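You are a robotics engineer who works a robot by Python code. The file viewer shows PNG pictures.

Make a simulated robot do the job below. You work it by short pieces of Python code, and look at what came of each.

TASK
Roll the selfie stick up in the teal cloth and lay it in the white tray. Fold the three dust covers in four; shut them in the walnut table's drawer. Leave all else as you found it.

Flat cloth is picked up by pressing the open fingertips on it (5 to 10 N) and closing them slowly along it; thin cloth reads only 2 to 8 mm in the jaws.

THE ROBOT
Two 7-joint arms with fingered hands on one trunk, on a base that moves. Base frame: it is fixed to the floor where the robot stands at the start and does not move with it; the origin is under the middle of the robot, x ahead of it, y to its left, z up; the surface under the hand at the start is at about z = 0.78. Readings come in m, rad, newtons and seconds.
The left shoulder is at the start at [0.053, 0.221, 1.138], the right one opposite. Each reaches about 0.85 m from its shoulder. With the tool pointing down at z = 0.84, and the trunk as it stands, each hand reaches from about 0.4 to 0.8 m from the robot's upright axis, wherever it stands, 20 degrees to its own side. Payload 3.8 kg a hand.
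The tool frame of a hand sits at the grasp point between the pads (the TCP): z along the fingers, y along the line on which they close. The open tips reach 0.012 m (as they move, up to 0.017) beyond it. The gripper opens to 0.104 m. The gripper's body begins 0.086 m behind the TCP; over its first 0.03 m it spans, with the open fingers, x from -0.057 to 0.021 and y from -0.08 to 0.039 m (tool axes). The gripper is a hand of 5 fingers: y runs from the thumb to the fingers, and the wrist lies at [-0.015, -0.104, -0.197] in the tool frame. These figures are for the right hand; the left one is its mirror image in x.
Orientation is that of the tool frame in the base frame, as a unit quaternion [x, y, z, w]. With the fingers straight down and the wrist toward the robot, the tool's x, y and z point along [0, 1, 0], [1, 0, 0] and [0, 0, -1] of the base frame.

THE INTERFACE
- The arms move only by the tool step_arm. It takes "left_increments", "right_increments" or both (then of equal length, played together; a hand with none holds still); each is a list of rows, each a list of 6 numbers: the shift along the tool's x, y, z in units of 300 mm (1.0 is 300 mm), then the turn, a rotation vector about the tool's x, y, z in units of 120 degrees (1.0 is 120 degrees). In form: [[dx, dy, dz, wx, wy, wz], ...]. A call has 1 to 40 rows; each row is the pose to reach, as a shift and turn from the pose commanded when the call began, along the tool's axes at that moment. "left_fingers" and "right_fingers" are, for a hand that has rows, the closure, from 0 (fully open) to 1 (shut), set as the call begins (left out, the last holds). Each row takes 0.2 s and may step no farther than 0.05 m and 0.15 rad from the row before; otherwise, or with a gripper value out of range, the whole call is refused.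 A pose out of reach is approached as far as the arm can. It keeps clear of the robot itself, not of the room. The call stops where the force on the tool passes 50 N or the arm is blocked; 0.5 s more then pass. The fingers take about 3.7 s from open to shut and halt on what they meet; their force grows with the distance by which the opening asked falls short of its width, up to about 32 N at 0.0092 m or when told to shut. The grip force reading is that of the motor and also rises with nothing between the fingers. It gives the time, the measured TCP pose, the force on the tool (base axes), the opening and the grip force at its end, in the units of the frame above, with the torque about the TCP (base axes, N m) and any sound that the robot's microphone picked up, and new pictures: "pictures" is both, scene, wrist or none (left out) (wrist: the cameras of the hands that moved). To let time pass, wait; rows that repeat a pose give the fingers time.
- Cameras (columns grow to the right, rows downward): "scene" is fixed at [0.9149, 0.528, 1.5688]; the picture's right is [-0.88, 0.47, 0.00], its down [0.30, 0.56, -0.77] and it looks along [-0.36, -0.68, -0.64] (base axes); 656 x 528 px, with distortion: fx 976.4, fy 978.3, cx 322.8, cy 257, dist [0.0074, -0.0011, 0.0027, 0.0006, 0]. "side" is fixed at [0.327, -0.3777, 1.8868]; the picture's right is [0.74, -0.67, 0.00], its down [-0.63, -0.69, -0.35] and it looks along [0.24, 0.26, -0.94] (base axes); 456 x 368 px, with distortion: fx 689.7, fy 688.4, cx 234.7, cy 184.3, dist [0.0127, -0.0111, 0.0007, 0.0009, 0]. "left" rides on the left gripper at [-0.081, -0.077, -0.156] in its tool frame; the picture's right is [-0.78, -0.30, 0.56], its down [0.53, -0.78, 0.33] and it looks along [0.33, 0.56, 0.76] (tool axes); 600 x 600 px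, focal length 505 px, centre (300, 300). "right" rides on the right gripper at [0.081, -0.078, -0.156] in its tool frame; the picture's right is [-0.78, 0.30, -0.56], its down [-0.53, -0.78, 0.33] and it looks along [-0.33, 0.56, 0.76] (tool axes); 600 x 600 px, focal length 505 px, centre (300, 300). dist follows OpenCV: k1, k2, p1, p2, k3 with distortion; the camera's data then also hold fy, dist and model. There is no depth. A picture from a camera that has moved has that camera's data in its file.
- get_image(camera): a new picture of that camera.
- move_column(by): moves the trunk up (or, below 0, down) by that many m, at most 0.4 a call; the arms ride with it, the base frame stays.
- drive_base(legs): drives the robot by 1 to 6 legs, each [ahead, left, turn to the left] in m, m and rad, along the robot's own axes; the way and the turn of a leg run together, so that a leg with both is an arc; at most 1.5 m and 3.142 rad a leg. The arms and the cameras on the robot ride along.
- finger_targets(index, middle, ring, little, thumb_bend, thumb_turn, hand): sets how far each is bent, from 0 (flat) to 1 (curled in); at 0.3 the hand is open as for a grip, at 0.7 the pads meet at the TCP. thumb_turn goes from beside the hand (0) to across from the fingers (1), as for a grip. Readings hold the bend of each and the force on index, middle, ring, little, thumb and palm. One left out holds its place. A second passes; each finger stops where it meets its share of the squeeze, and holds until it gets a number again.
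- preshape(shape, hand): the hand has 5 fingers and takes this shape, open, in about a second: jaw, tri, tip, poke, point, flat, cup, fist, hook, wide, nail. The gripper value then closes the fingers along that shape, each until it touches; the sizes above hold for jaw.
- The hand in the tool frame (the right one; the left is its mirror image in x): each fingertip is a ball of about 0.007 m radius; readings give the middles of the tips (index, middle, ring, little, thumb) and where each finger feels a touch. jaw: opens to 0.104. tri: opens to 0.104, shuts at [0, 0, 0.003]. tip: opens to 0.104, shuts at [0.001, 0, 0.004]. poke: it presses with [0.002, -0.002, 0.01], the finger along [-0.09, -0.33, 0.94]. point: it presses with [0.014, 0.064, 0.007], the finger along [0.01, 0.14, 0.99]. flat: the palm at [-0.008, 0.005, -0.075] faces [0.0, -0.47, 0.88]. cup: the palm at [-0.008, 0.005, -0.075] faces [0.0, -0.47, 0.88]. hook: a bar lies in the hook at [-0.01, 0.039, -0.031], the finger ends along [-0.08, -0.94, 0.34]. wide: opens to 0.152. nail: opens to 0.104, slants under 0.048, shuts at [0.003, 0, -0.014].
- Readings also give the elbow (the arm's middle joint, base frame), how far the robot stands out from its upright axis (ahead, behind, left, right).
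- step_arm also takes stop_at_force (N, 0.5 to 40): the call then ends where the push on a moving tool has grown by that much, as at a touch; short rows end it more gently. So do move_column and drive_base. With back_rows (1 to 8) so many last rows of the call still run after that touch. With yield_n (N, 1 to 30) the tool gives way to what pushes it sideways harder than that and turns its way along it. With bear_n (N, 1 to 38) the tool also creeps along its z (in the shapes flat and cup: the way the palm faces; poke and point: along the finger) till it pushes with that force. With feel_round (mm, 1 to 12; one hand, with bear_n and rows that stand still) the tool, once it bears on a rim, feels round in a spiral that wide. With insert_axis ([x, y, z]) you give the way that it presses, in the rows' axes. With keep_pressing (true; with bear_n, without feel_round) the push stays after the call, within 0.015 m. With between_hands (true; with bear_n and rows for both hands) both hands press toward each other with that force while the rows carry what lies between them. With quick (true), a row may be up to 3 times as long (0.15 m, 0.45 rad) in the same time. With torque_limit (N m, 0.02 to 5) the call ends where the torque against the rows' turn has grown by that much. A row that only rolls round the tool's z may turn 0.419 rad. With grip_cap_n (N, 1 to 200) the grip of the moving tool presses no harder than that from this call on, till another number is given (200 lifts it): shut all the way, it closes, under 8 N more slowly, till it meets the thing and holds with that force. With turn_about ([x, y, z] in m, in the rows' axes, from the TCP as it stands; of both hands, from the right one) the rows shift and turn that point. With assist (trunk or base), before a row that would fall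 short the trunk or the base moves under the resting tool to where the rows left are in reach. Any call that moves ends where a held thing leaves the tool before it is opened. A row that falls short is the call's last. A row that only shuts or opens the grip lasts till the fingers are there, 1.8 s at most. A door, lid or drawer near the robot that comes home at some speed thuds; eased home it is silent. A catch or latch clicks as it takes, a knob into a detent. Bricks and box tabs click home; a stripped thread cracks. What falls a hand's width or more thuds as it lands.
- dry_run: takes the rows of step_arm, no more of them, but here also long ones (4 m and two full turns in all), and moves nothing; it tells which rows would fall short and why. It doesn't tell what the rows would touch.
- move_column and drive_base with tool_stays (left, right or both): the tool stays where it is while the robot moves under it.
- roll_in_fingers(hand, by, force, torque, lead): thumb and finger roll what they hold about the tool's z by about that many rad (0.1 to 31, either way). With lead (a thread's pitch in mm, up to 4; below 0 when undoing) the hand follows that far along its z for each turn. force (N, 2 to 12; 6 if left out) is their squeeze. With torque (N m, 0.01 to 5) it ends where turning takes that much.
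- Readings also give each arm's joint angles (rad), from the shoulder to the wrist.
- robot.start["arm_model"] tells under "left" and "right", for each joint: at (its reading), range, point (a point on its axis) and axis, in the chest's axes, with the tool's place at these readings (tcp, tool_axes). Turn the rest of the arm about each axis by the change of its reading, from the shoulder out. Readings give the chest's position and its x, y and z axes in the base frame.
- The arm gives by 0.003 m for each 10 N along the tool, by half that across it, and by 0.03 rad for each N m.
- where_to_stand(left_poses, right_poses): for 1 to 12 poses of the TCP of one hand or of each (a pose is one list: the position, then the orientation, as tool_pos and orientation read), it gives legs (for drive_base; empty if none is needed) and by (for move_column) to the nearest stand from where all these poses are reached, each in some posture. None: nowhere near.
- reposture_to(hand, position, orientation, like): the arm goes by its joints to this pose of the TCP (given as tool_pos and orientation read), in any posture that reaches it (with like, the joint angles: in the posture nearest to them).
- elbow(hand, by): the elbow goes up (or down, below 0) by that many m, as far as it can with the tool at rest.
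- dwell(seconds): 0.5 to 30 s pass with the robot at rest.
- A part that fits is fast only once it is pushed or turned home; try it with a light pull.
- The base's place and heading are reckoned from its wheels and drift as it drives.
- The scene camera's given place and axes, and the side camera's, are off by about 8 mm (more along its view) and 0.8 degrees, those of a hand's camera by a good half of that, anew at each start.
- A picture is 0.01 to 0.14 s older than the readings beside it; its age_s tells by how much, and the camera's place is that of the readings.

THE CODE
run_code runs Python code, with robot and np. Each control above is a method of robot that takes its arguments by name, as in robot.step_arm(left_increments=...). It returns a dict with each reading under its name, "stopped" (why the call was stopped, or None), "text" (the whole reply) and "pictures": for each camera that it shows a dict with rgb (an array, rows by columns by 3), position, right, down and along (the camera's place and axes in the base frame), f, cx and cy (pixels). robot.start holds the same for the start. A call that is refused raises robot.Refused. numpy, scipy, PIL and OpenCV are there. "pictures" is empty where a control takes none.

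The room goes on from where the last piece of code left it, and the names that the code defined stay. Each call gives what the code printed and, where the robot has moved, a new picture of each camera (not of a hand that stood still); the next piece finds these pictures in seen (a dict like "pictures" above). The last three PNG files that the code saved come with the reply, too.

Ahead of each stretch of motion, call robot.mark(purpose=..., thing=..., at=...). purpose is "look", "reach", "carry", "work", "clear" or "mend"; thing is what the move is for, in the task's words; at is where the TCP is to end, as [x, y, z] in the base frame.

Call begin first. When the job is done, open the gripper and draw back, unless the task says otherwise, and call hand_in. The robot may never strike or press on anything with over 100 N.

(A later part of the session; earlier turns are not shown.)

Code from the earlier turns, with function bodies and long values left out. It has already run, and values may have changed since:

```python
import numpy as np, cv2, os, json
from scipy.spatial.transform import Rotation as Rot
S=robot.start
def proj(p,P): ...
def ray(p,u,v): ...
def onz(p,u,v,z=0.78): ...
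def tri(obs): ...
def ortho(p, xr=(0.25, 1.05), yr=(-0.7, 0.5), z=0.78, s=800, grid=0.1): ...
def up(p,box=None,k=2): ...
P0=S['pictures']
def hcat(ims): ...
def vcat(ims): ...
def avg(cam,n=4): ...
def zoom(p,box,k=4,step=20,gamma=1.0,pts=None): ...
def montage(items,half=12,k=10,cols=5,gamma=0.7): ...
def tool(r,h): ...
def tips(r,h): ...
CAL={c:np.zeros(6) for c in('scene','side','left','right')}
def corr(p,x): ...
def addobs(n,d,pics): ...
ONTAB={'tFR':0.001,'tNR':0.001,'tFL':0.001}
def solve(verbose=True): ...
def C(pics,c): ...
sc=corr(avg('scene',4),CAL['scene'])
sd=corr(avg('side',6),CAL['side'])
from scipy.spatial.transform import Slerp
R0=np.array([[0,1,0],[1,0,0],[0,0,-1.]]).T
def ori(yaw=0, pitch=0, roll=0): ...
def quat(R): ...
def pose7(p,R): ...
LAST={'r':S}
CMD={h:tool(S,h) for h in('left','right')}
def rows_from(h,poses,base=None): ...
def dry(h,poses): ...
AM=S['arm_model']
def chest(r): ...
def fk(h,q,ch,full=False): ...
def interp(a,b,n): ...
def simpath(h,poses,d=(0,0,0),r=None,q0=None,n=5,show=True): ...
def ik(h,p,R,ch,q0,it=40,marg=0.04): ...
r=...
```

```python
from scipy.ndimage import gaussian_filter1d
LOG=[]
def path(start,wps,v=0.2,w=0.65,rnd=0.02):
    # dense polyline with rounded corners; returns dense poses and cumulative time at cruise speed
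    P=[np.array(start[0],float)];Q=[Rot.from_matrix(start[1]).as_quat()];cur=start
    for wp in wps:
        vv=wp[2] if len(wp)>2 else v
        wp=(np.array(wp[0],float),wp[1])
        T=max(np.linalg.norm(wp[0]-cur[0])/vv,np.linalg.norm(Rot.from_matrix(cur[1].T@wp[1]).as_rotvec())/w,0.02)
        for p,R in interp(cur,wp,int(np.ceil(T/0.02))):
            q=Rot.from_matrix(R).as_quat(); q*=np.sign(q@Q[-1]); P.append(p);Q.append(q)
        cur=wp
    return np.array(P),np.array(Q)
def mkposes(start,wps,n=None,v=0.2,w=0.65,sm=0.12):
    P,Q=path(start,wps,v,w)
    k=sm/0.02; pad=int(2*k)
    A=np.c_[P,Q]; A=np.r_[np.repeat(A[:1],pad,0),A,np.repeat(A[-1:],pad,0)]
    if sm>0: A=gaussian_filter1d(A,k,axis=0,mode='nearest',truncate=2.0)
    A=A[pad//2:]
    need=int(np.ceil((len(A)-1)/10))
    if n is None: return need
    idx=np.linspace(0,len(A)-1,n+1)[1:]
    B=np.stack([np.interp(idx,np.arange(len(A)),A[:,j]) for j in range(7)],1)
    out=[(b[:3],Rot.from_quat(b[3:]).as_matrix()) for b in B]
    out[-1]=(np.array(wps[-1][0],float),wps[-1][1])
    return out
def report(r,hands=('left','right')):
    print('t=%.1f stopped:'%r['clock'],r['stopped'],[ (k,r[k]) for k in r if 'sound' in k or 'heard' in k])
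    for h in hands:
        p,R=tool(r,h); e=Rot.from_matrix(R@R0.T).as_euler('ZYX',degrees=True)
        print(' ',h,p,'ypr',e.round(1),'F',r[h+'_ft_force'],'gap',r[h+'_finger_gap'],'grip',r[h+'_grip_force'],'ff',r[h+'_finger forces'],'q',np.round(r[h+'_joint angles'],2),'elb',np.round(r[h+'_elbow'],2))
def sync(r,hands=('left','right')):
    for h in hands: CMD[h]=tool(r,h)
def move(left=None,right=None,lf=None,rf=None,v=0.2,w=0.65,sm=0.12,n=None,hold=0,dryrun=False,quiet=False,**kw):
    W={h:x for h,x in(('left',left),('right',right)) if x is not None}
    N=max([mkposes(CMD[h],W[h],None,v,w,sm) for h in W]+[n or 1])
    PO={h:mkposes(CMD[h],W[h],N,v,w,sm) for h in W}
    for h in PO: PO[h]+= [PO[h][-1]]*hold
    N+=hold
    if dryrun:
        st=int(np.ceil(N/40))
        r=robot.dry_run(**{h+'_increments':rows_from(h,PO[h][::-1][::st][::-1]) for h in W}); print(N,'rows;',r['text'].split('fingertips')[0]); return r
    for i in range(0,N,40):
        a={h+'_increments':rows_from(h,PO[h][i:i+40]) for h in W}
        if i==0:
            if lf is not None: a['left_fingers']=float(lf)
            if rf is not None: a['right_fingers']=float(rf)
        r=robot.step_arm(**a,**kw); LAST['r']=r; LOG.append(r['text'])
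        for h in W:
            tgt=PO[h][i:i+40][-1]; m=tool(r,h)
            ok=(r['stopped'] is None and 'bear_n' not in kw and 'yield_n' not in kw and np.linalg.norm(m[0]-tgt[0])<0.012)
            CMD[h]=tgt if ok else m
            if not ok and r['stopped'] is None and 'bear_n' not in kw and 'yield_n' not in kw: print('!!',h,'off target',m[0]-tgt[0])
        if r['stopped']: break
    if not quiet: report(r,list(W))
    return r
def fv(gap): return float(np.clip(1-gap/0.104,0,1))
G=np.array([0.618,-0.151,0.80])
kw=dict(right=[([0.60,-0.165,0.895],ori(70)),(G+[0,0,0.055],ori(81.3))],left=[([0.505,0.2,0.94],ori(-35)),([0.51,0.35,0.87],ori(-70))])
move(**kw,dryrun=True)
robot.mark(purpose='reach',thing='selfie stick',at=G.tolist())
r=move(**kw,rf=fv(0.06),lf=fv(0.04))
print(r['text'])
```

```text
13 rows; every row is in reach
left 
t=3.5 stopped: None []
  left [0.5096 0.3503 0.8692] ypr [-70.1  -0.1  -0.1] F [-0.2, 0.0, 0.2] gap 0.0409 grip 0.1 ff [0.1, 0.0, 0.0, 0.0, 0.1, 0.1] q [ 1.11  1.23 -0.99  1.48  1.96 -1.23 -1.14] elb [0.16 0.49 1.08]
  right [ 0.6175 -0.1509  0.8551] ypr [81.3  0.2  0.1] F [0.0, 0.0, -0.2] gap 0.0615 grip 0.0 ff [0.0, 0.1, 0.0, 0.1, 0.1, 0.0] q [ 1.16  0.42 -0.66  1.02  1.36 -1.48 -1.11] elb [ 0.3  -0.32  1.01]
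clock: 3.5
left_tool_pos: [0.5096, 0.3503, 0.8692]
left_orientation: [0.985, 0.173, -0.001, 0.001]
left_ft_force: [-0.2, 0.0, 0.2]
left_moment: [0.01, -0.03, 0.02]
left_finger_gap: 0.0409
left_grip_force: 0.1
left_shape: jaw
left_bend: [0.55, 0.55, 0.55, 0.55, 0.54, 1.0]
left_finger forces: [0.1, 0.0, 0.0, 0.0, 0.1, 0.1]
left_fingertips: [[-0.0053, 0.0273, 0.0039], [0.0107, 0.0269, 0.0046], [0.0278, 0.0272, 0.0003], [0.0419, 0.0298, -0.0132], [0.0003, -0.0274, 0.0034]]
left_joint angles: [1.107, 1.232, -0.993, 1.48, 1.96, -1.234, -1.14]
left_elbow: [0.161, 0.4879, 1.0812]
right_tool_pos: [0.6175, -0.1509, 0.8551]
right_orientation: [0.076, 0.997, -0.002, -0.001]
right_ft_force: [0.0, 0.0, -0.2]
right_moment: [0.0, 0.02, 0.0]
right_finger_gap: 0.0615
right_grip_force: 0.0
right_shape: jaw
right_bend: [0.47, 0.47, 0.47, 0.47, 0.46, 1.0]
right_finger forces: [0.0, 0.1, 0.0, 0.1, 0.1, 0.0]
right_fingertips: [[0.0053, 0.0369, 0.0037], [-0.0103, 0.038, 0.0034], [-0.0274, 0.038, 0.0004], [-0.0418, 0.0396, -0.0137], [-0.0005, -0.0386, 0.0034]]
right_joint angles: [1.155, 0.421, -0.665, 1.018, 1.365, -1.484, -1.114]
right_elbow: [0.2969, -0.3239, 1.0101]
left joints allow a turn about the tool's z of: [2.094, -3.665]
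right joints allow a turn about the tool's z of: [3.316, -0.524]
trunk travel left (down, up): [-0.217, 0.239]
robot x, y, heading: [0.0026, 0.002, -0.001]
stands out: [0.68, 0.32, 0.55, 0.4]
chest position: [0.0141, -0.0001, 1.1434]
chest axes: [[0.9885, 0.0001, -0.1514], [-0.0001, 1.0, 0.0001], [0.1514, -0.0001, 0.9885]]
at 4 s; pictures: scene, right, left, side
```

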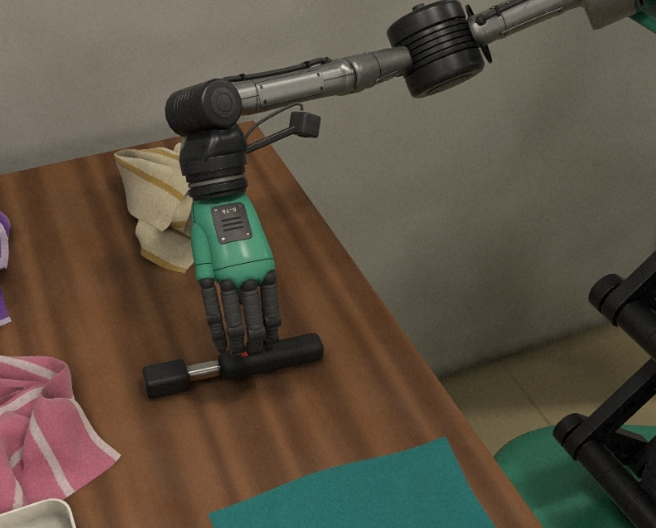

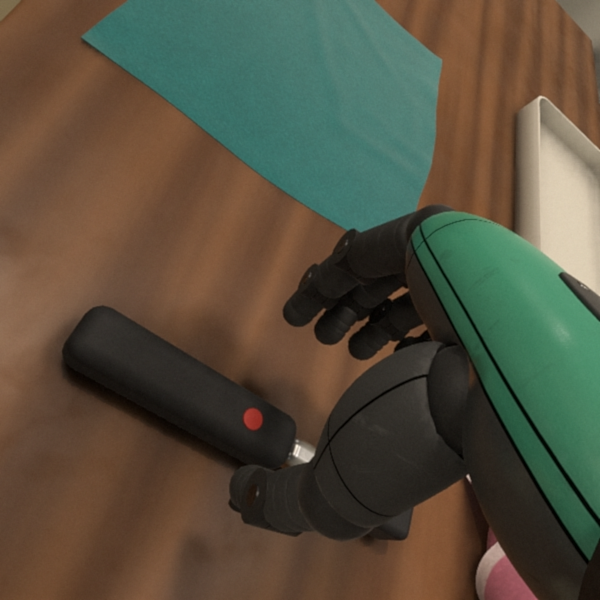

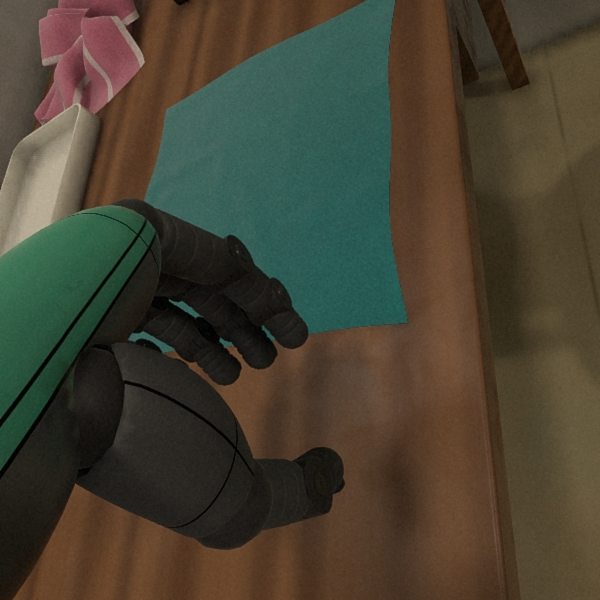

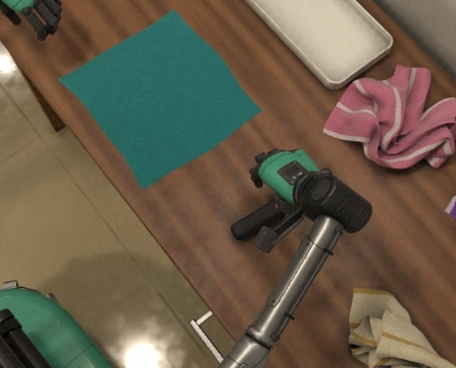

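```python
P1=dict(seen)
o={'btn':{'right':(252.5,418.5)},'tNR':{'right':(81,37.5)},'tFL':{'right':(442,60.5)},'tNL':{'side':(57.5,78),'left':(407.5,322)},'tFR':{'left':(167,108)}}
montage([(n+' '+c,P1[c],*uv) for n,d in o.items() for c,uv in d.items()]+[('tNL0',P0['left'],188,591)]).save('a.png')
for n,d in o.items():
    for c,uv in d.items(): print(n,c,onz(C(P1,c),*uv,z=0.8053 if n=='btn' else 0.781))
hcat([ortho(C(P1,'right'),(0.5,0.8),(-0.25,-0.05),z=0.805,s=3000,grid=0.02),ortho(C(P1,'side'),(0.42,0.8),(-0.05,0.35),z=0.781,s=2000,grid=0.02)]).save('b.png')
```

```text
btn right [ 0.6297 -0.1518  0.8053]
tNR right [0.4883 0.0222 0.781 ]
tFL right [0.7601 0.2683 0.781 ]
tNL side [0.5037 0.2956 0.781 ]
tNL left [0.4995 0.2912 0.781 ]
tFR left [0.7251 0.0072 0.781 ]
at 4 s; pictures: a.png, b.png
```

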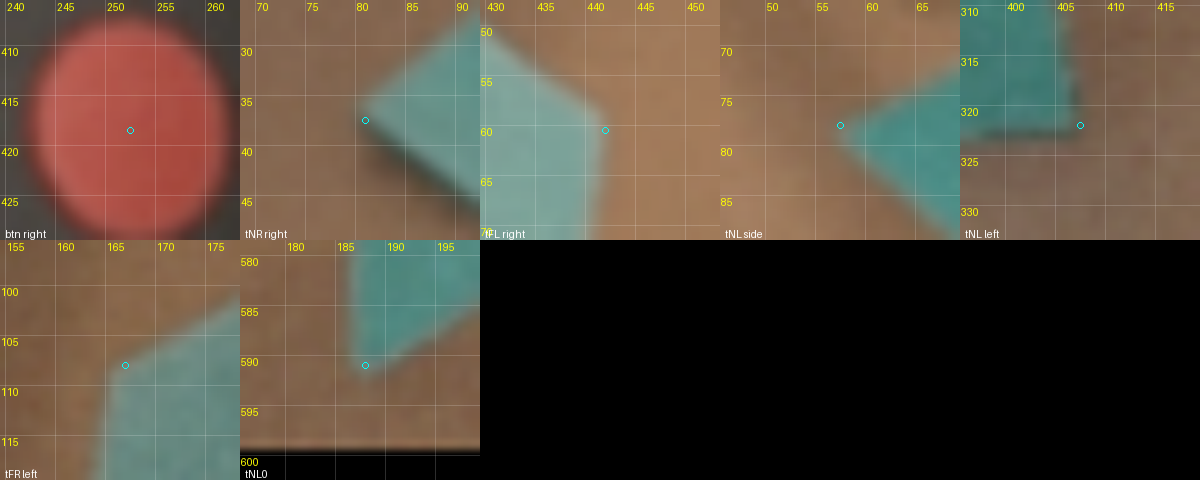

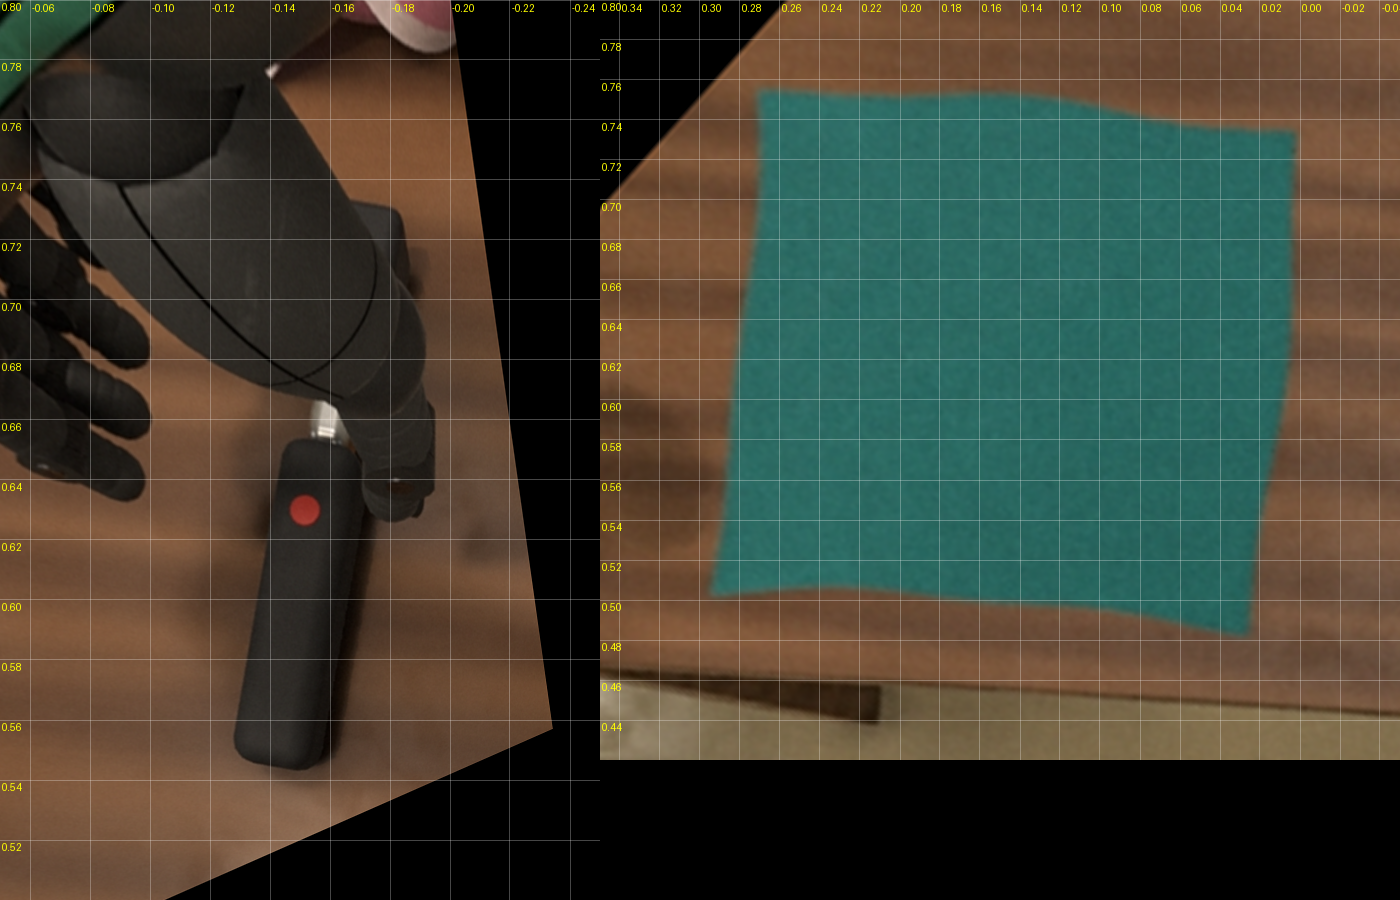

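```python
o={'btn':{'right':(252.2,418.3)},'tNR':{'right':(80,36.2)},'tFL':{'right':(442,58.8)},'tNL':{'side':(56.8,79.2),'left':(406.5,322.3)},'tFR':{'left':(165.2,108.3)}}
for n,d in o.items(): addobs(n,d,P1)
addobs('tNL',{'left':(186.5,592.8)},P0); ONTAB['tNL']=0.001
X=solve()
print('leg foot',onz(C(P1,'side'),60,128,z=0), 'right leg',onz(C(P0,'right'),100,540,z=0))
G=np.array([0.620,-0.152,0.797])
robot.mark(purpose='reach',thing='selfie stick',at=G.tolist())
r=move(right=[(G,ori(81.3))],v=0.08,rf=fv(0.046))
def grip(hs,val=1.0,rows=8,**kw):
    a={}
    for h in hs: a[h+'_increments']=[[0]*6]*rows; a[h+'_fingers']=float(val[h] if isinstance(val,dict) else val)
    r=robot.step_arm(**a,**kw); LAST['r']=r; LOG.append(r['text'])
    if r['stopped'] or 'bear_n' in kw: sync(r,hs)
    report(r,hs); return r
r=grip(['right'],1.0,rows=4,grip_cap_n=16)
print(r['text'])
```

```text
cost 18.23291269138353 table 0.7811700085463253
scene [13.4  6.8  4. ] [-0.68  0.26 -1.12]
side [-0.1  2.2 12.2] [-0.06 -0.03 -0.51]
left [-0.7 -1.   1.6] [ 0.41 -0.25 -0.29]
right [ 2.9 -1.2 -1.3] [-0.14 -0.12 -0.01]
btn [ 0.6278 -0.1498  0.8063]  [('scene', [0.0, 0.0]), ('side', [0.1, 0.2]), ('right', [0.3, -0.2])]
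lix [0.5662 0.032  0.9704] [0.0024 0.0011 0.0022] [('side', [0.0, 0.4]), ('left', [1.9, 2.0])]
lring [0.5649 0.0636 0.9713] [-0.0003 -0.0001  0.0003] [('scene', [-0.1, 0.1])]
lth [0.4451 0.0366 0.9704] [-0.0009  0.0013  0.0001] [('scene', [1.1, -0.2]), ('left', [1.7, -4.9])]
pink [ 0.7849 -0.0975  0.7817]  [('scene', [0.2, 0.1]), ('side', [0.1, -0.2]), ('left', [0.7, -0.7])]
pur [ 0.8353 -0.3355  0.7821]  [('scene', [-0.1, 0.0]), ('side', [-0.4, -0.2]), ('right', [1.4, 0.9])]
rix [ 0.5272 -0.3595  0.9201] [ 0.0005  0.0004 -0.0007] [('scene', [0.3, -0.1]), ('right', [1.1, -0.1])]
rth [ 0.41   -0.3654  0.9205] [ 0.0003  0.0017 -0.0007] [('scene', [0.2, 0.1]), ('right', [2.0, 0.6])]
tFL [0.7543 0.2719 0.7824]  [('side', [0.0, -0.2]), ('left', [0.2, -0.7]), ('right', [-1.3, -0.1])]
tFR [0.7346 0.0047 0.7818]  [('scene', [0.4, 0.0]), ('side', [0.5, 0.2]), ('left', [-0.0, 0.2]), ('left', [-2.6, 0.0])]
tNL [0.5005 0.2928 0.7828]  [('side', [0.0, 0.1]), ('left', [-0.1, 0.6]), ('left', [1.0, 0.1])]
tNR [0.4835 0.0263 0.7818]  [('scene', [-0.5, 0.0]), ('side', [-0.1, 0.3]), ('left', [-0.6, 0.2]), ('right', [-0.1, -1.0])]
yel [ 0.6289 -0.3269  0.7821]  [('scene', [-0.3, -0.1]), ('side', [-0.2, -0.1]), ('right', [-0.5, 0.7])]
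leg foot [0.532  0.6321 0.    ] right leg [ 0.4613 -0.5526  0.    ]
t=5.1 stopped: None []
  right [ 0.6197 -0.1519  0.7966] ypr [81.2  0.2  0.1] F [-0.1, 0.3, 0.2] gap 0.0458 grip 0.0 ff [0.0, 0.0, 0.0, 0.0, 0.0, 0.0] q [ 1.11  0.38 -0.67  0.9   1.34 -1.4  -1.22] elb [ 0.29 -0.31  1.  ]
t=7.0 stopped: None []
  right [ 0.6197 -0.1518  0.7967] ypr [81.2  0.2  0.1] F [0.1, -0.2, 0.3] gap 0.0235 grip 15.8 ff [8.9, 4.9, 1.8, 0.3, 16.0, 0.0] q [ 1.11  0.38 -0.67  0.9   1.34 -1.4  -1.22] elb [ 0.29 -0.31  1.  ]
clock: 7.0
left_tool_pos: [0.5097, 0.3506, 0.8692]
left_orientation: [0.985, 0.174, -0.001, 0.001]
left_ft_force: [0.0, -0.2, -0.1]
left_mean force: [-0.09, -0.17, 0.02]
left_moment: [0.03, 0.0, 0.0]
left_finger_gap: 0.0409
left_grip_force: 0.1
left_shape: jaw
left_bend: [0.55, 0.55, 0.55, 0.55, 0.54, 1.0]
left_finger forces: [0.0, 0.0, 0.0, 0.1, 0.0, 0.1]
left_fingertips: [[-0.0053, 0.0273, 0.0039], [0.0107, 0.0269, 0.0046], [0.0278, 0.0272, 0.0003], [0.0419, 0.0298, -0.0132], [0.0003, -0.0274, 0.0034]]
left_joint angles: [1.107, 1.232, -0.991, 1.48, 1.96, -1.232, -1.14]
left_elbow: [0.161, 0.4879, 1.0812]
right_tool_pos: [0.6197, -0.1518, 0.7967]
right_orientation: [0.077, 0.997, -0.002, -0.001]
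right_ft_force: [0.1, -0.2, 0.3]
right_mean force: [0.11, 0.09, 0.24]
right_moment: [-0.01, 0.03, 0.02]
right_finger_gap: 0.0235
right_grip_force: 15.8
right_shape: jaw
right_bend: [0.6, 0.61, 0.62, 0.65, 0.61, 1.0]
right_finger forces: [8.9, 4.9, 1.8, 0.3, 16.0, 0.0]
right_fingertips: [[0.0052, 0.0202, 0.0048], [-0.0122, 0.0192, 0.0036], [-0.0278, 0.017, 0.0013], [-0.0432, 0.0163, -0.0117], [0.0012, -0.0202, 0.0032]]
right_touch: [[0.006, 0.0151, 0.004], [-0.0106, 0.0139, 0.0045], [-0.0268, 0.0118, 0.0016], -, [0.0011, -0.015, 0.0031]]
right_joint angles: [1.107, 0.377, -0.672, 0.901, 1.344, -1.4, -1.223]
right_elbow: [0.2939, -0.3121, 0.9961]
right joints allow a turn about the tool's z of: [3.142, -0.349]
trunk travel left (down, up): [-0.217, 0.239]
robot x, y, heading: [0.0026, 0.002, -0.001]
stands out: [0.68, 0.32, 0.55, 0.38]
chest position: [0.0141, -0.0, 1.1434]
chest axes: [[0.9885, 0.0, -0.1514], [0.0, 1.0, 0.0], [0.1514, 0.0, 0.9885]]
at 7 s; pictures: scene, right, side
```

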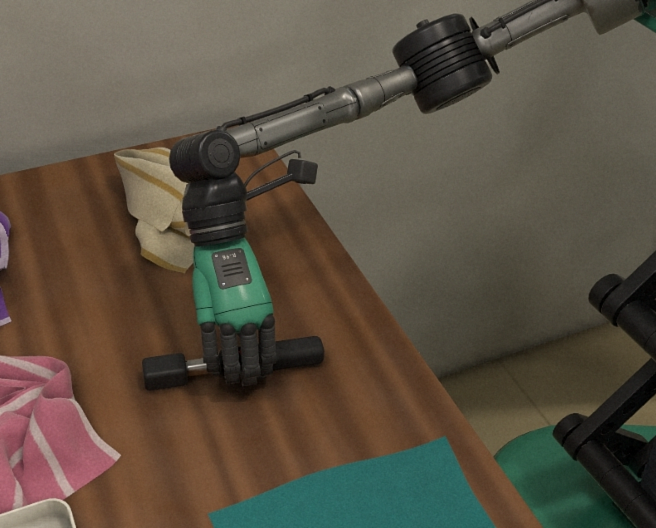

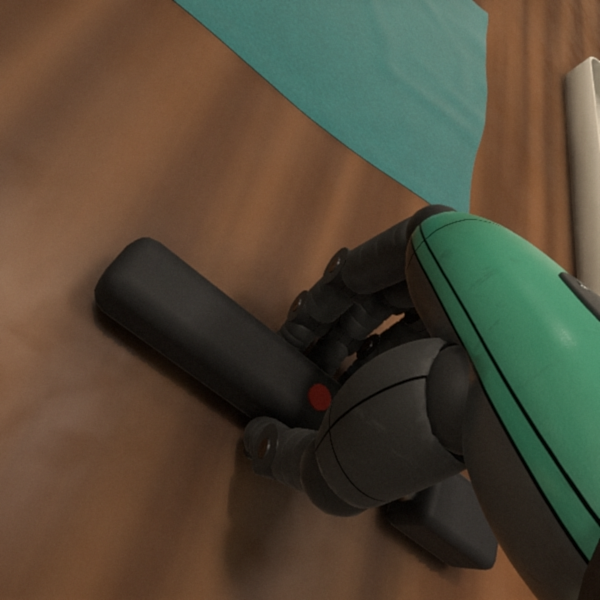

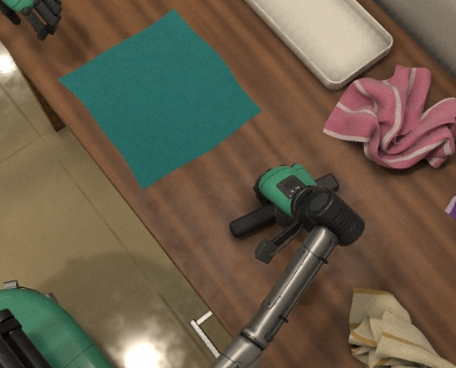

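```python
T=np.array([0.588,0.166,0.799])
kw=dict(right=[(G+[0,0.005,0.045],ori(81.3)),([0.59,0.15,0.845],ori(3)),(T+[0,0,0.015],ori(1))])
move(**kw,dryrun=True)
robot.mark(purpose='carry',thing='selfie stick',at=T.tolist())
r=move(**kw,v=0.18,w=0.6)
def snap(c,n=1): return corr(avg(c,n),CAL[c])
def look(cams,xr,yr,z=0.782,s=1600,grid=0.02,name='a.png',n=2):
    global PP
    PP={c:snap(c,n if c in('side','scene') else 1) for c in cams}
    ims=[ortho(PP[c],xr,yr,z=z,s=s,grid=grid) for c in cams]
    (hcat(ims) if len(ims)<3 else vcat([hcat(ims[:2]),hcat(ims[2:])])).save(name)
look(['side','right','left'],(0.45,0.8),(-0.03,0.33),z=0.815,s=1800)
```

```text
15 rows; every row is in reach
right 
t=10.7 stopped: None []
  right [0.588  0.1662 0.8145] ypr [ 1.   0.1 -0.1] F [-0.1, 0.0, -1.1] gap 0.0232 grip 16.0 ff [7.8, 4.9, 2.4, 1.4, 16.3, 0.1] q [ 1.26 -0.23 -1.27  0.92  0.39 -1.29  1.13] elb [ 0.31 -0.13  1.02]
at 11 s; pictures: scene, right, side, a.png
```

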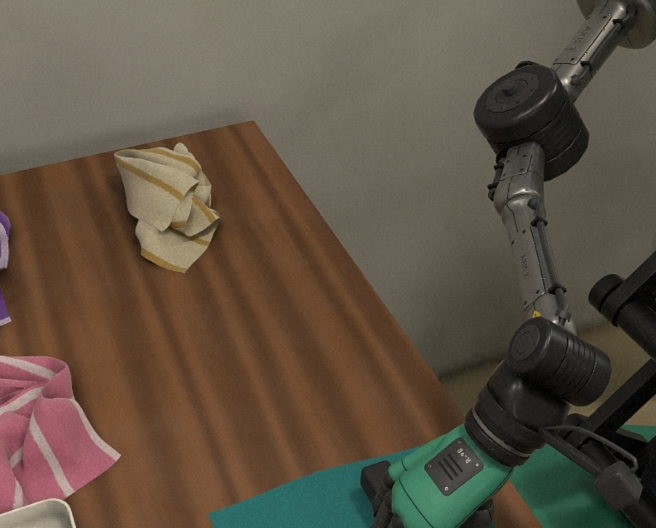

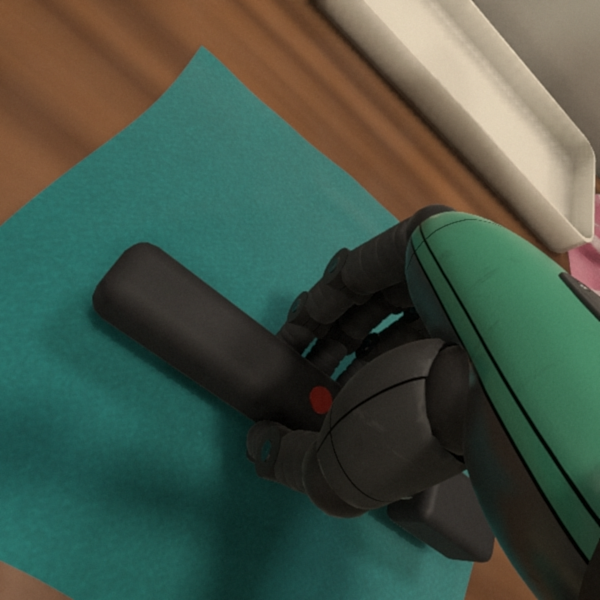

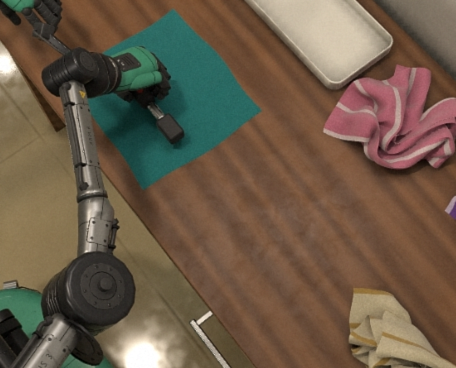

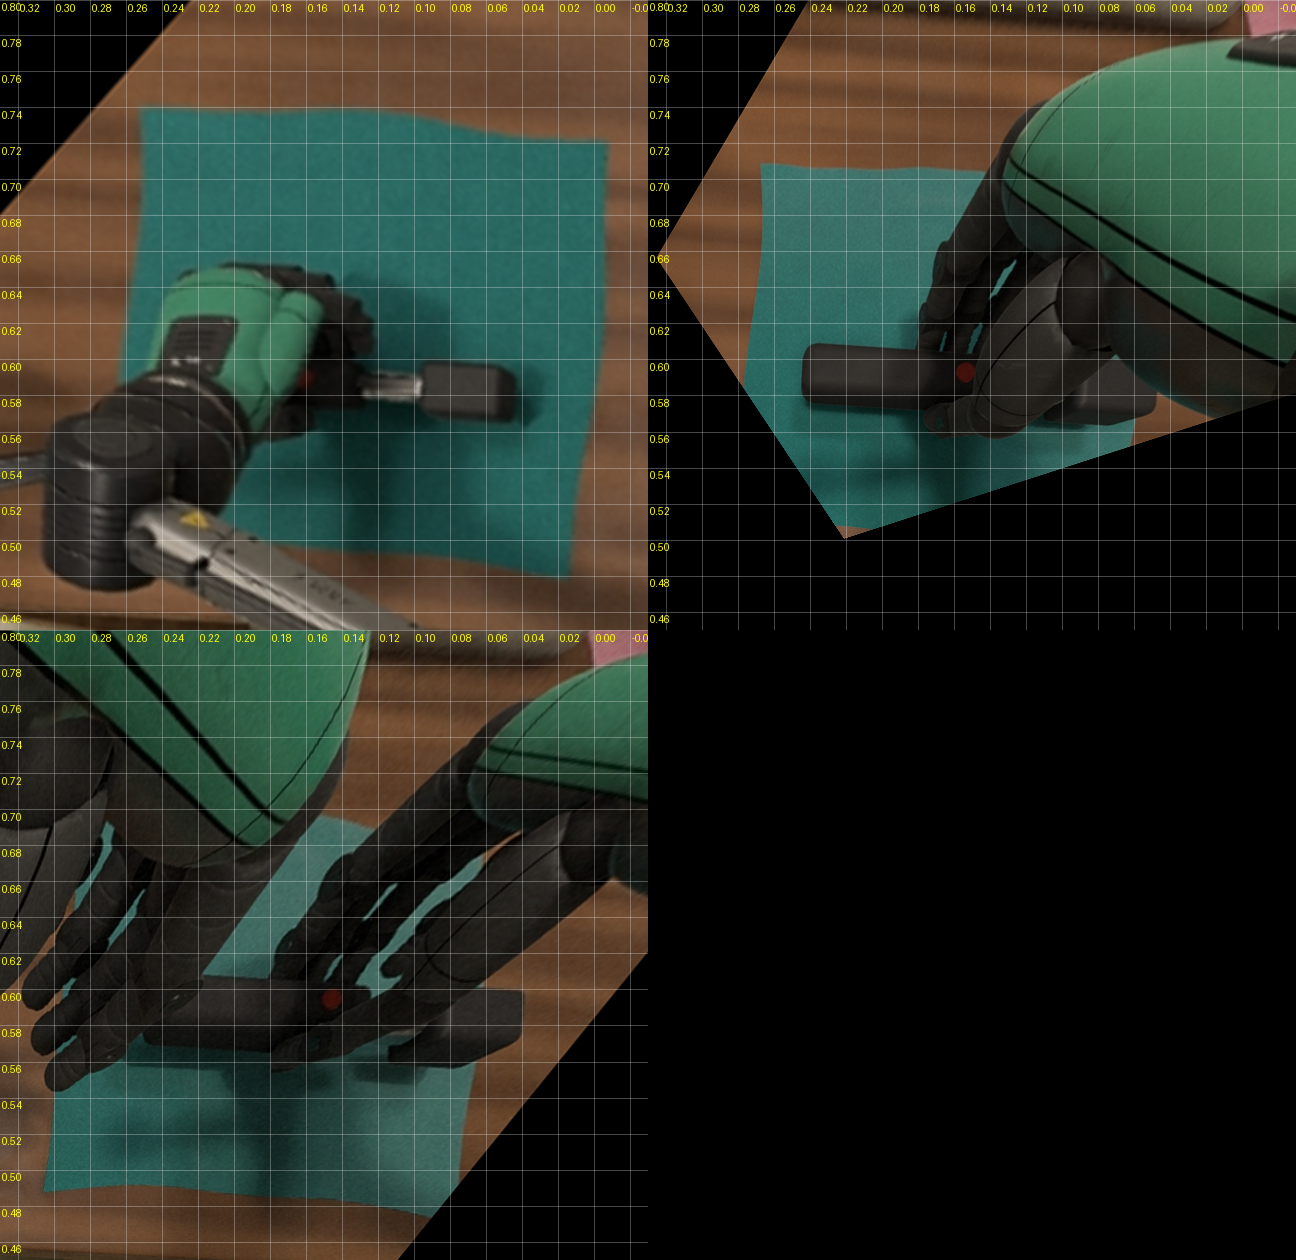

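```python
T=np.array([0.588,0.168,0.797])
robot.mark(purpose='carry',thing='selfie stick',at=T.tolist())
r=move(right=[(T,ori(0.5))],v=0.03,sm=0.05,stop_at_force=3)
robot.mark(purpose='clear',thing='selfie stick',at=(T+[0,0,0.04]).tolist())
r=grip(['right'],fv(0.042),rows=2)
PR=np.array([0.505,0.068,0.80]);PL=np.array([0.521,0.250,0.80])
z0=CMD['right'][0]
kw=dict(right=[(z0+[0,0,0.045],ori(1),0.1),(PR+[0.005,0,0.035],ori(68)),(PR,ori(72),0.06)],
        left=[([0.512,0.345,0.865],ori(-71),0.02),(PL+[0,0.01,0.04],ori(-78),0.09),(PL,ori(-78),0.06)])
move(**kw,dryrun=True)
robot.mark(purpose='reach',thing='teal cloth',at=PR.tolist())
r=move(**kw,v=0.15,w=0.65)
look(['side','right','left'],(0.42,0.8),(-0.05,0.35),z=0.783,s=1600)
```

```text
t=12.0 stopped: None []
  right [0.5882 0.168  0.797 ] ypr [ 0.6  0.2 -0.1] F [-0.1, 0.4, -1.1] gap 0.0229 grip 16.6 ff [7.4, 4.8, 2.5, 1.7, 16.4, 0.1] q [ 1.31 -0.24 -1.4   0.87  0.5  -1.23  1.2 ] elb [ 0.31 -0.12  1.03]
t=13.6 stopped: None []
  right [0.5883 0.1683 0.7971] ypr [ 0.6  0.2 -0.1] F [-0.1, 0.2, 0.2] gap 0.042 grip 0.1 ff [0.1, 0.0, 0.0, 0.0, 0.0, 0.0] q [ 1.31 -0.24 -1.4   0.87  0.5  -1.23  1.2 ] elb [ 0.31 -0.12  1.03]
17 rows; every row is in reach
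left 
t=17.4 stopped: None []
  left [0.5207 0.2498 0.7999] ypr [-78.1   0.   -0.2] F [-0.1, 0.3, 0.2] gap 0.0409 grip 0.1 ff [0.0, 0.0, 0.0, 0.0, 0.0, 0.0] q [ 1.08  1.01 -1.08  1.47  1.83 -1.14 -1.13] elb [0.2  0.45 1.04]
  right [0.5051 0.068  0.8001] ypr [71.8  0.1 -0.2] F [0.1, 0.3, 0.1] gap 0.042 grip 0.1 ff [0.0, 0.1, 0.1, 0.0, 0.1, 0.1] q [ 1.32  0.42 -1.45  1.52  1.33 -0.87 -0.21] elb [ 0.31 -0.31  1.03]
at 17 s; pictures: scene, right, left, side, a.png
```

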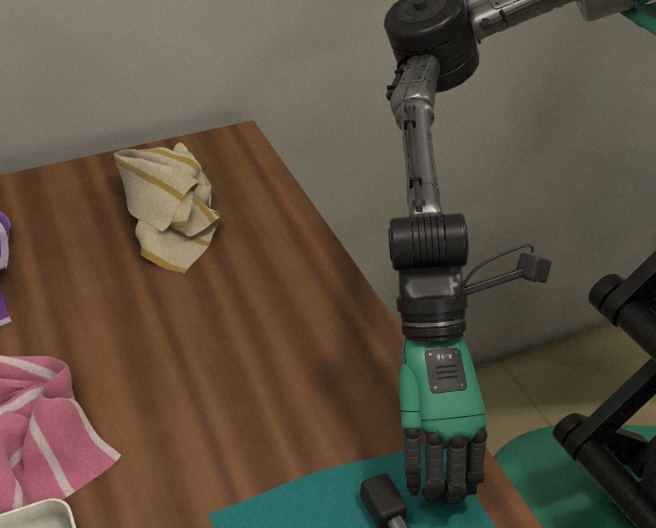

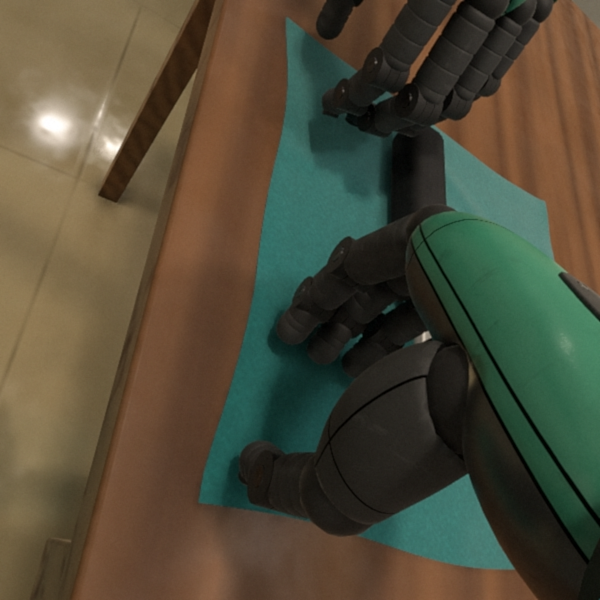

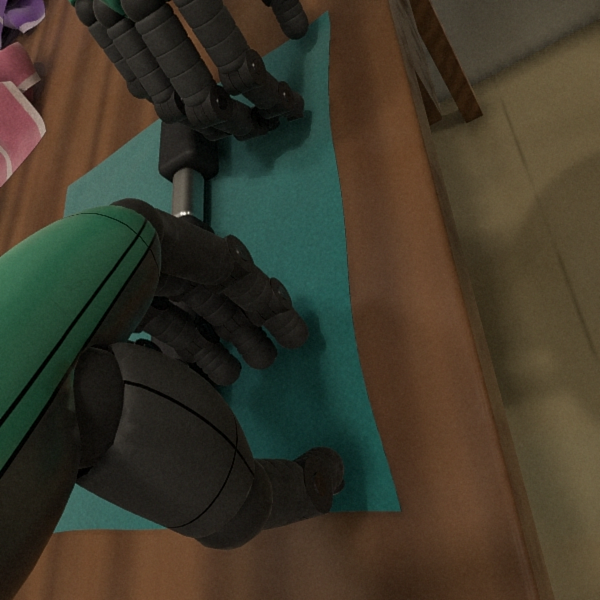

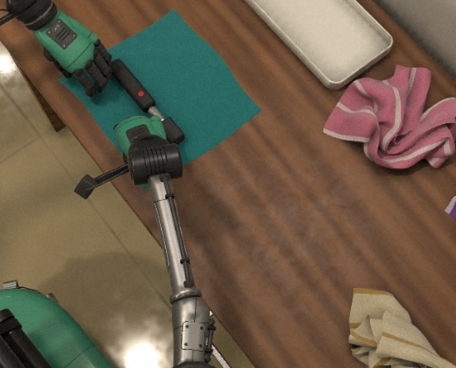

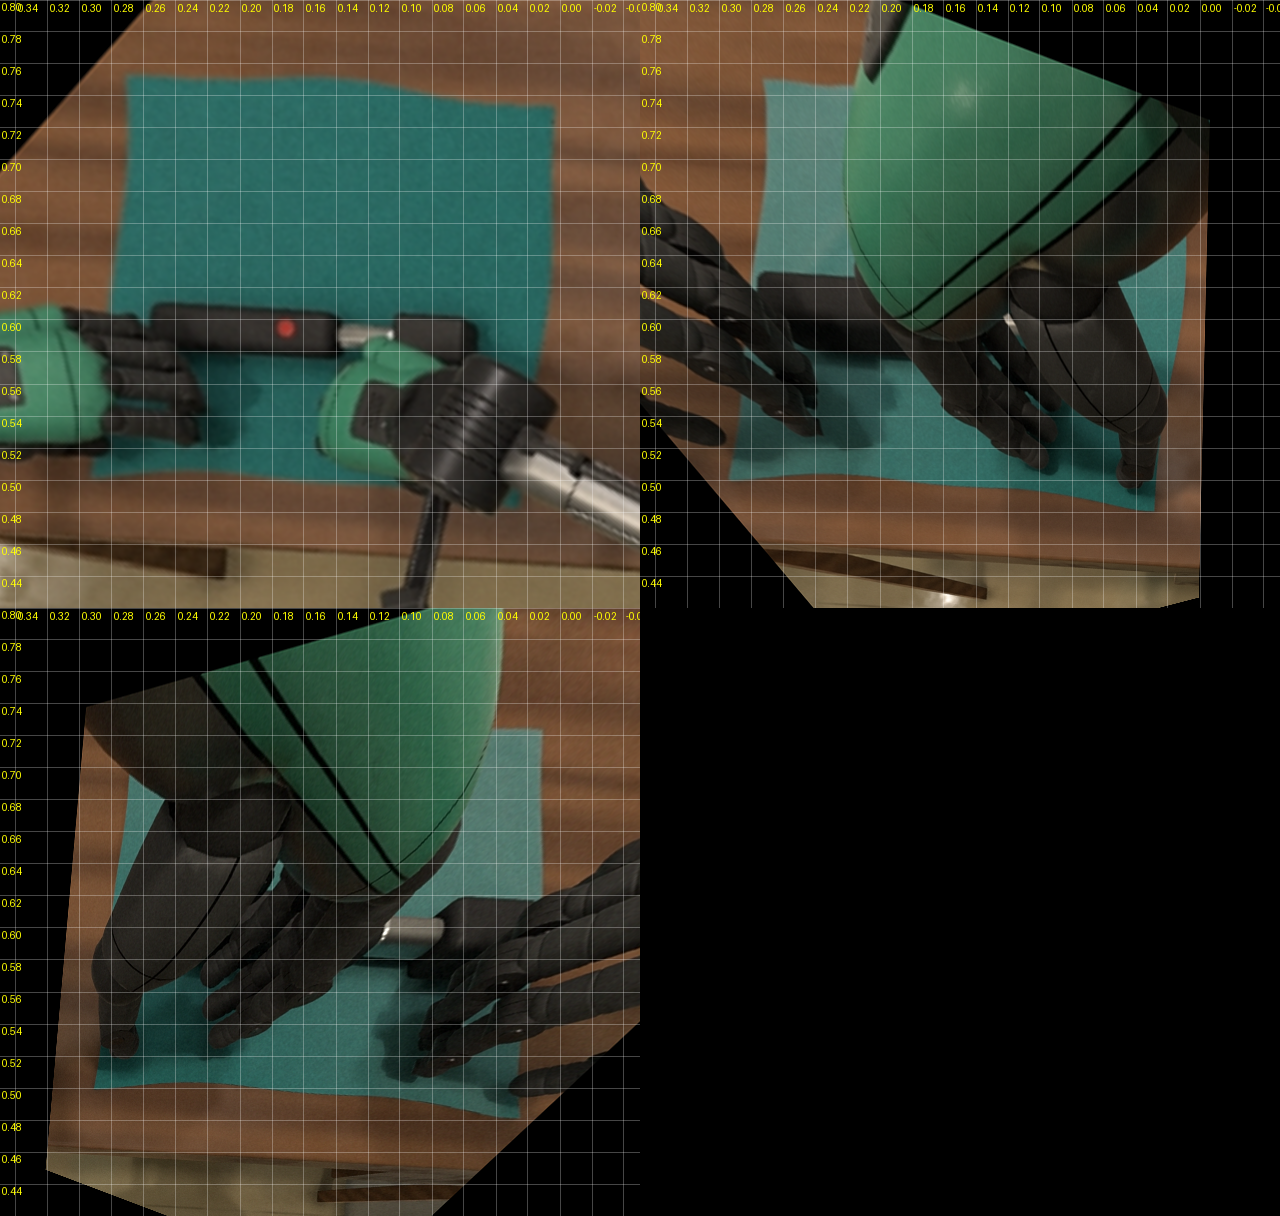

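```python
robot.mark(purpose='reach',thing='teal cloth',at=[0.505,0.068,0.793])
r=robot.step_arm(left_increments=[[0,0,0.003/0.3,0,0,0]]*6,right_increments=[[0,0,0.003/0.3,0,0,0]]*6,bear_n=6)
LAST['r']=r; sync(r); report(r)
print([l for l in r['text'].split('\n') if 'touch' in l or 'bear' in l or 'crept' in l or 'mean' in l])
```

```text
t=19.1 stopped: None []
  left [0.521  0.2496 0.7871] ypr [-78.1   0.1   0. ] F [-0.6, 0.7, 6.7] gap 0.0412 grip 0.0 ff [0.0, 0.0, 0.0, 0.2, 2.0, 0.1] q [ 1.06  0.99 -1.08  1.45  1.83 -1.12 -1.15] elb [0.2  0.45 1.04]
  right [0.5043 0.0686 0.794 ] ypr [71.8 -0.1 -0.3] F [0.8, 0.2, 5.6] gap 0.0418 grip 0.0 ff [1.2, 0.0, 0.0, 0.0, 0.0, 0.0] q [ 1.31  0.41 -1.45  1.51  1.32 -0.86 -0.22] elb [ 0.31 -0.31  1.03]
['left_mean force: [-0.26, 0.18, 2.88]', 'left_touch: [-, -, -, -, [-0.0039, -0.0313, 0.0126]]', 'right_mean force: [0.6, 0.21, 5.17]', 'right_touch: [[0.0102, 0.0295, 0.0122], -, -, -, -]']
at 19 s; pictures: scene, right, left, side
```

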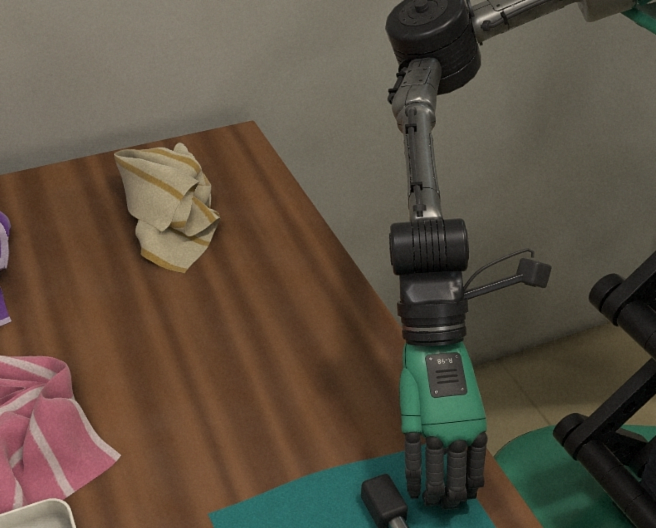

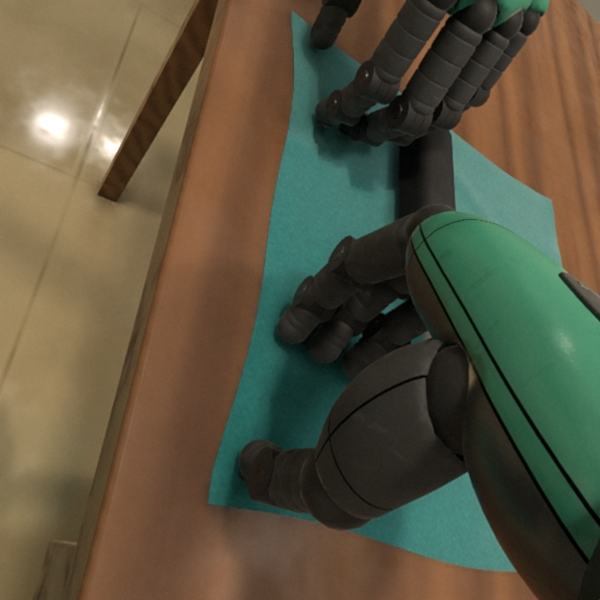

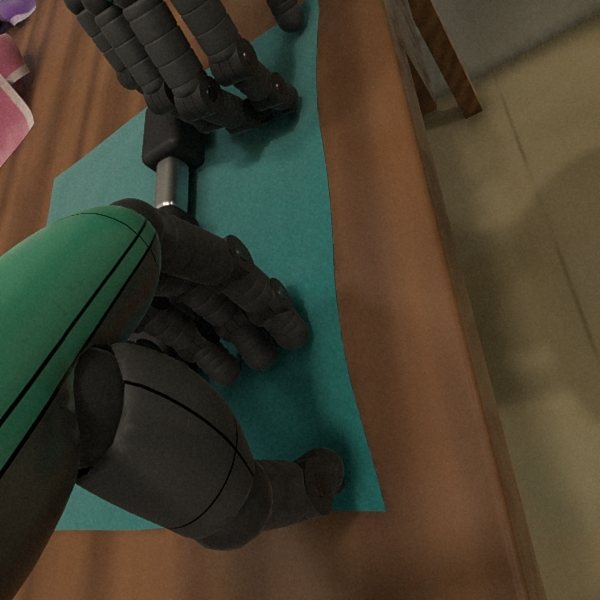

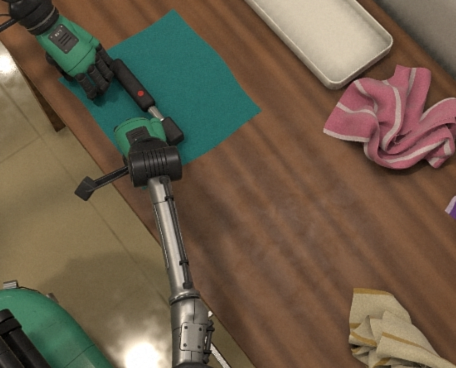

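```python
def pinch(hs,dy,bear=6,n=7,extra=2,cap=20,**kw):
    a={}
    for h in hs:
        d=dy[h] if isinstance(dy,dict) else dy
        a[h+'_increments']=[[0,d/0.3*min(1,(i+1)/n),0,0,0,0] for i in range(n+extra)]; a[h+'_fingers']=1.0
    r=robot.step_arm(**a,bear_n=bear,grip_cap_n=cap,**kw); LAST['r']=r; LOG.append(r['text']); sync(r,hs); report(r,hs)
    print([l for l in r['text'].split('\n') if 'touch' in l or 'fingertips' in l])
    return r
r=pinch(['left','right'],0.013)
```

```text
t=21.4 stopped: None []
  left [0.5233 0.2376 0.7885] ypr [-78.1  -0.    0.2] F [-0.1, 0.9, 5.9] gap 0.0 grip 17.7 ff [0.0, 0.0, 0.0, 0.0, 2.8, 0.1] q [ 1.06  0.97 -1.09  1.46  1.8  -1.11 -1.12] elb [0.21 0.45 1.03]
  right [0.508  0.0819 0.795 ] ypr [71.9 -0.2 -0.3] F [-0.6, 1.8, 7.0] gap 0.0 grip 20.0 ff [0.0, 0.5, 0.1, 0.0, 0.0, 0.0] q [ 1.31  0.37 -1.45  1.46  1.32 -0.86 -0.22] elb [ 0.31 -0.3   1.03]
['left_fingertips: [[-0.0058, 0.0113, 0.0038], [0.0104, 0.0022, 0.0045], [0.0272, -0.0006, 0.0007], [0.0429, 0.0017, -0.0117], [0.0002, -0.006, 0.0049]]', 'left_touch: [-, -, -, -, [-0.003, -0.0116, 0.0127]]', 'right_fingertips: [[0.006, 0.0054, 0.0046], [-0.011, 0.002, 0.0055], [-0.0276, -0.0003, 0.0], [-0.0435, 0.002, -0.0124], [-0.0001, -0.0071, 0.0042]]', 'right_touch: [-, [-0.0068, 0.0011, 0.0125], -, -, -]']
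at 22 s; pictures: scene, right, left, side
```

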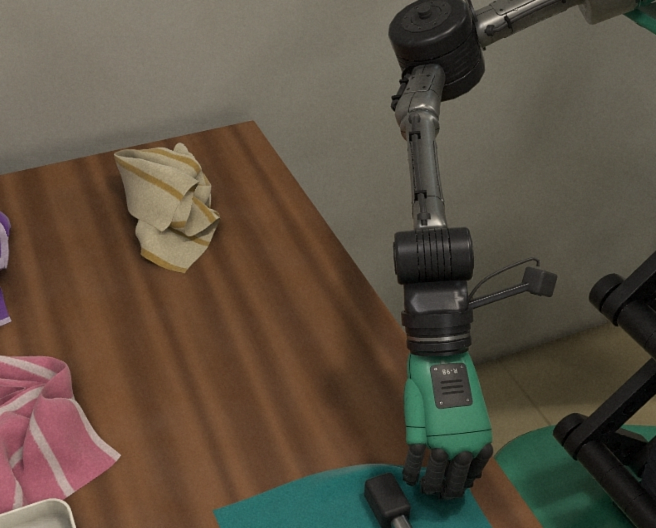

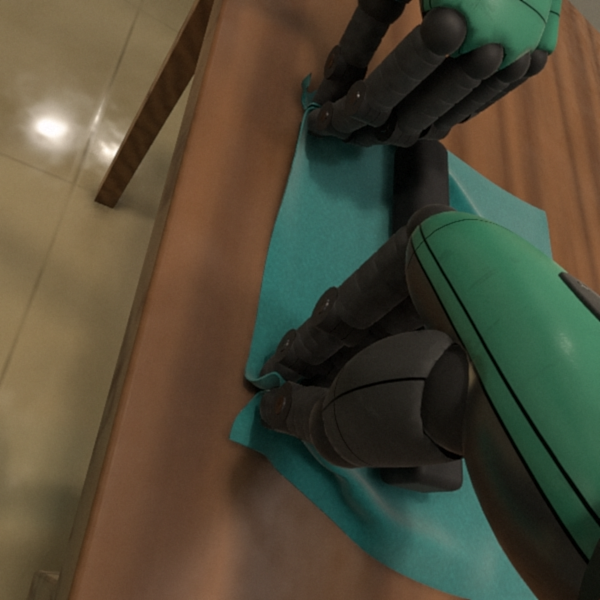

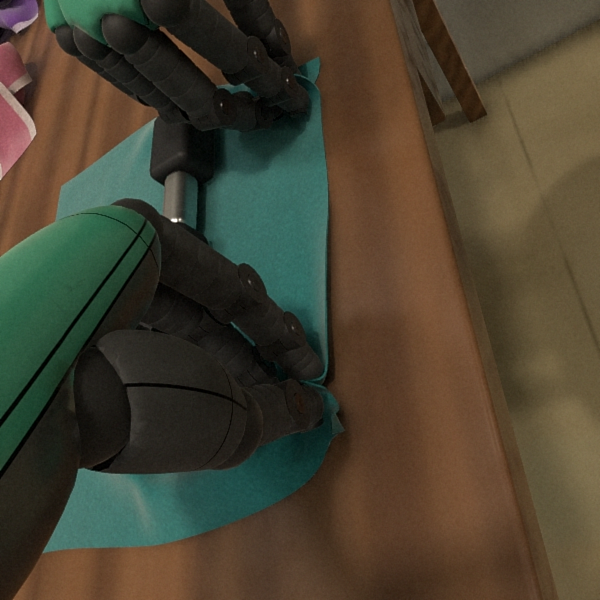

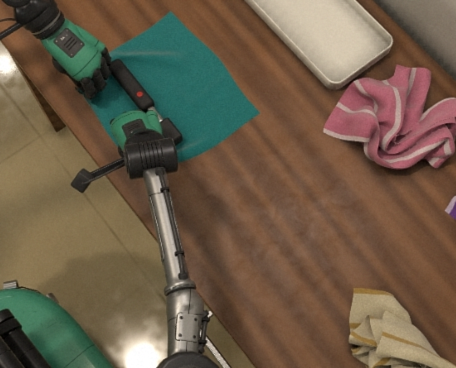

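```python
u=np.array([np.cos(np.radians(-4.5)),np.sin(np.radians(-4.5)),0]); Z=np.array([0,0,1.])
pr=CMD['right'][0].copy();pl=CMD['left'][0].copy()
arc=[(0.008,0.022),(0.032,0.046),(0.066,0.05),(0.098,0.034)]
kw=dict(right=[(pr+u*a*1.04+Z*b,ori(72)) for a,b in arc],left=[(pl+u*a*0.97+Z*b,ori(-78)) for a,b in arc])
move(**kw,v=0.06,dryrun=True)
robot.mark(purpose='work',thing='teal cloth',at=kw['right'][-1][0].tolist())
r=move(**kw,v=0.06)
```

```text
13 rows; every row is in reach
left 
t=24.8 stopped: None []
  left [0.6187 0.2298 0.8189] ypr [-78.1   0.   -0.1] F [-0.5, -0.7, 0.6] gap 0.0 grip 20.1 ff [0.1, 0.1, 0.0, 0.0, 0.0, 0.0] q [ 1.27  0.63 -1.06  0.92  1.76 -1.3  -1.26] elb [0.29 0.37 1.04]
  right [0.6113 0.0728 0.8235] ypr [71.9 -0.1  0.4] F [-0.2, 0.9, 0.4] gap 0.0 grip 20.1 ff [0.0, 0.0, 0.0, 0.1, 0.0, 0.0] q [ 1.38  0.13 -1.3   0.9   1.54 -0.98 -0.64] elb [ 0.33 -0.23  1.05]
at 25 s; pictures: scene, right, left, side
```

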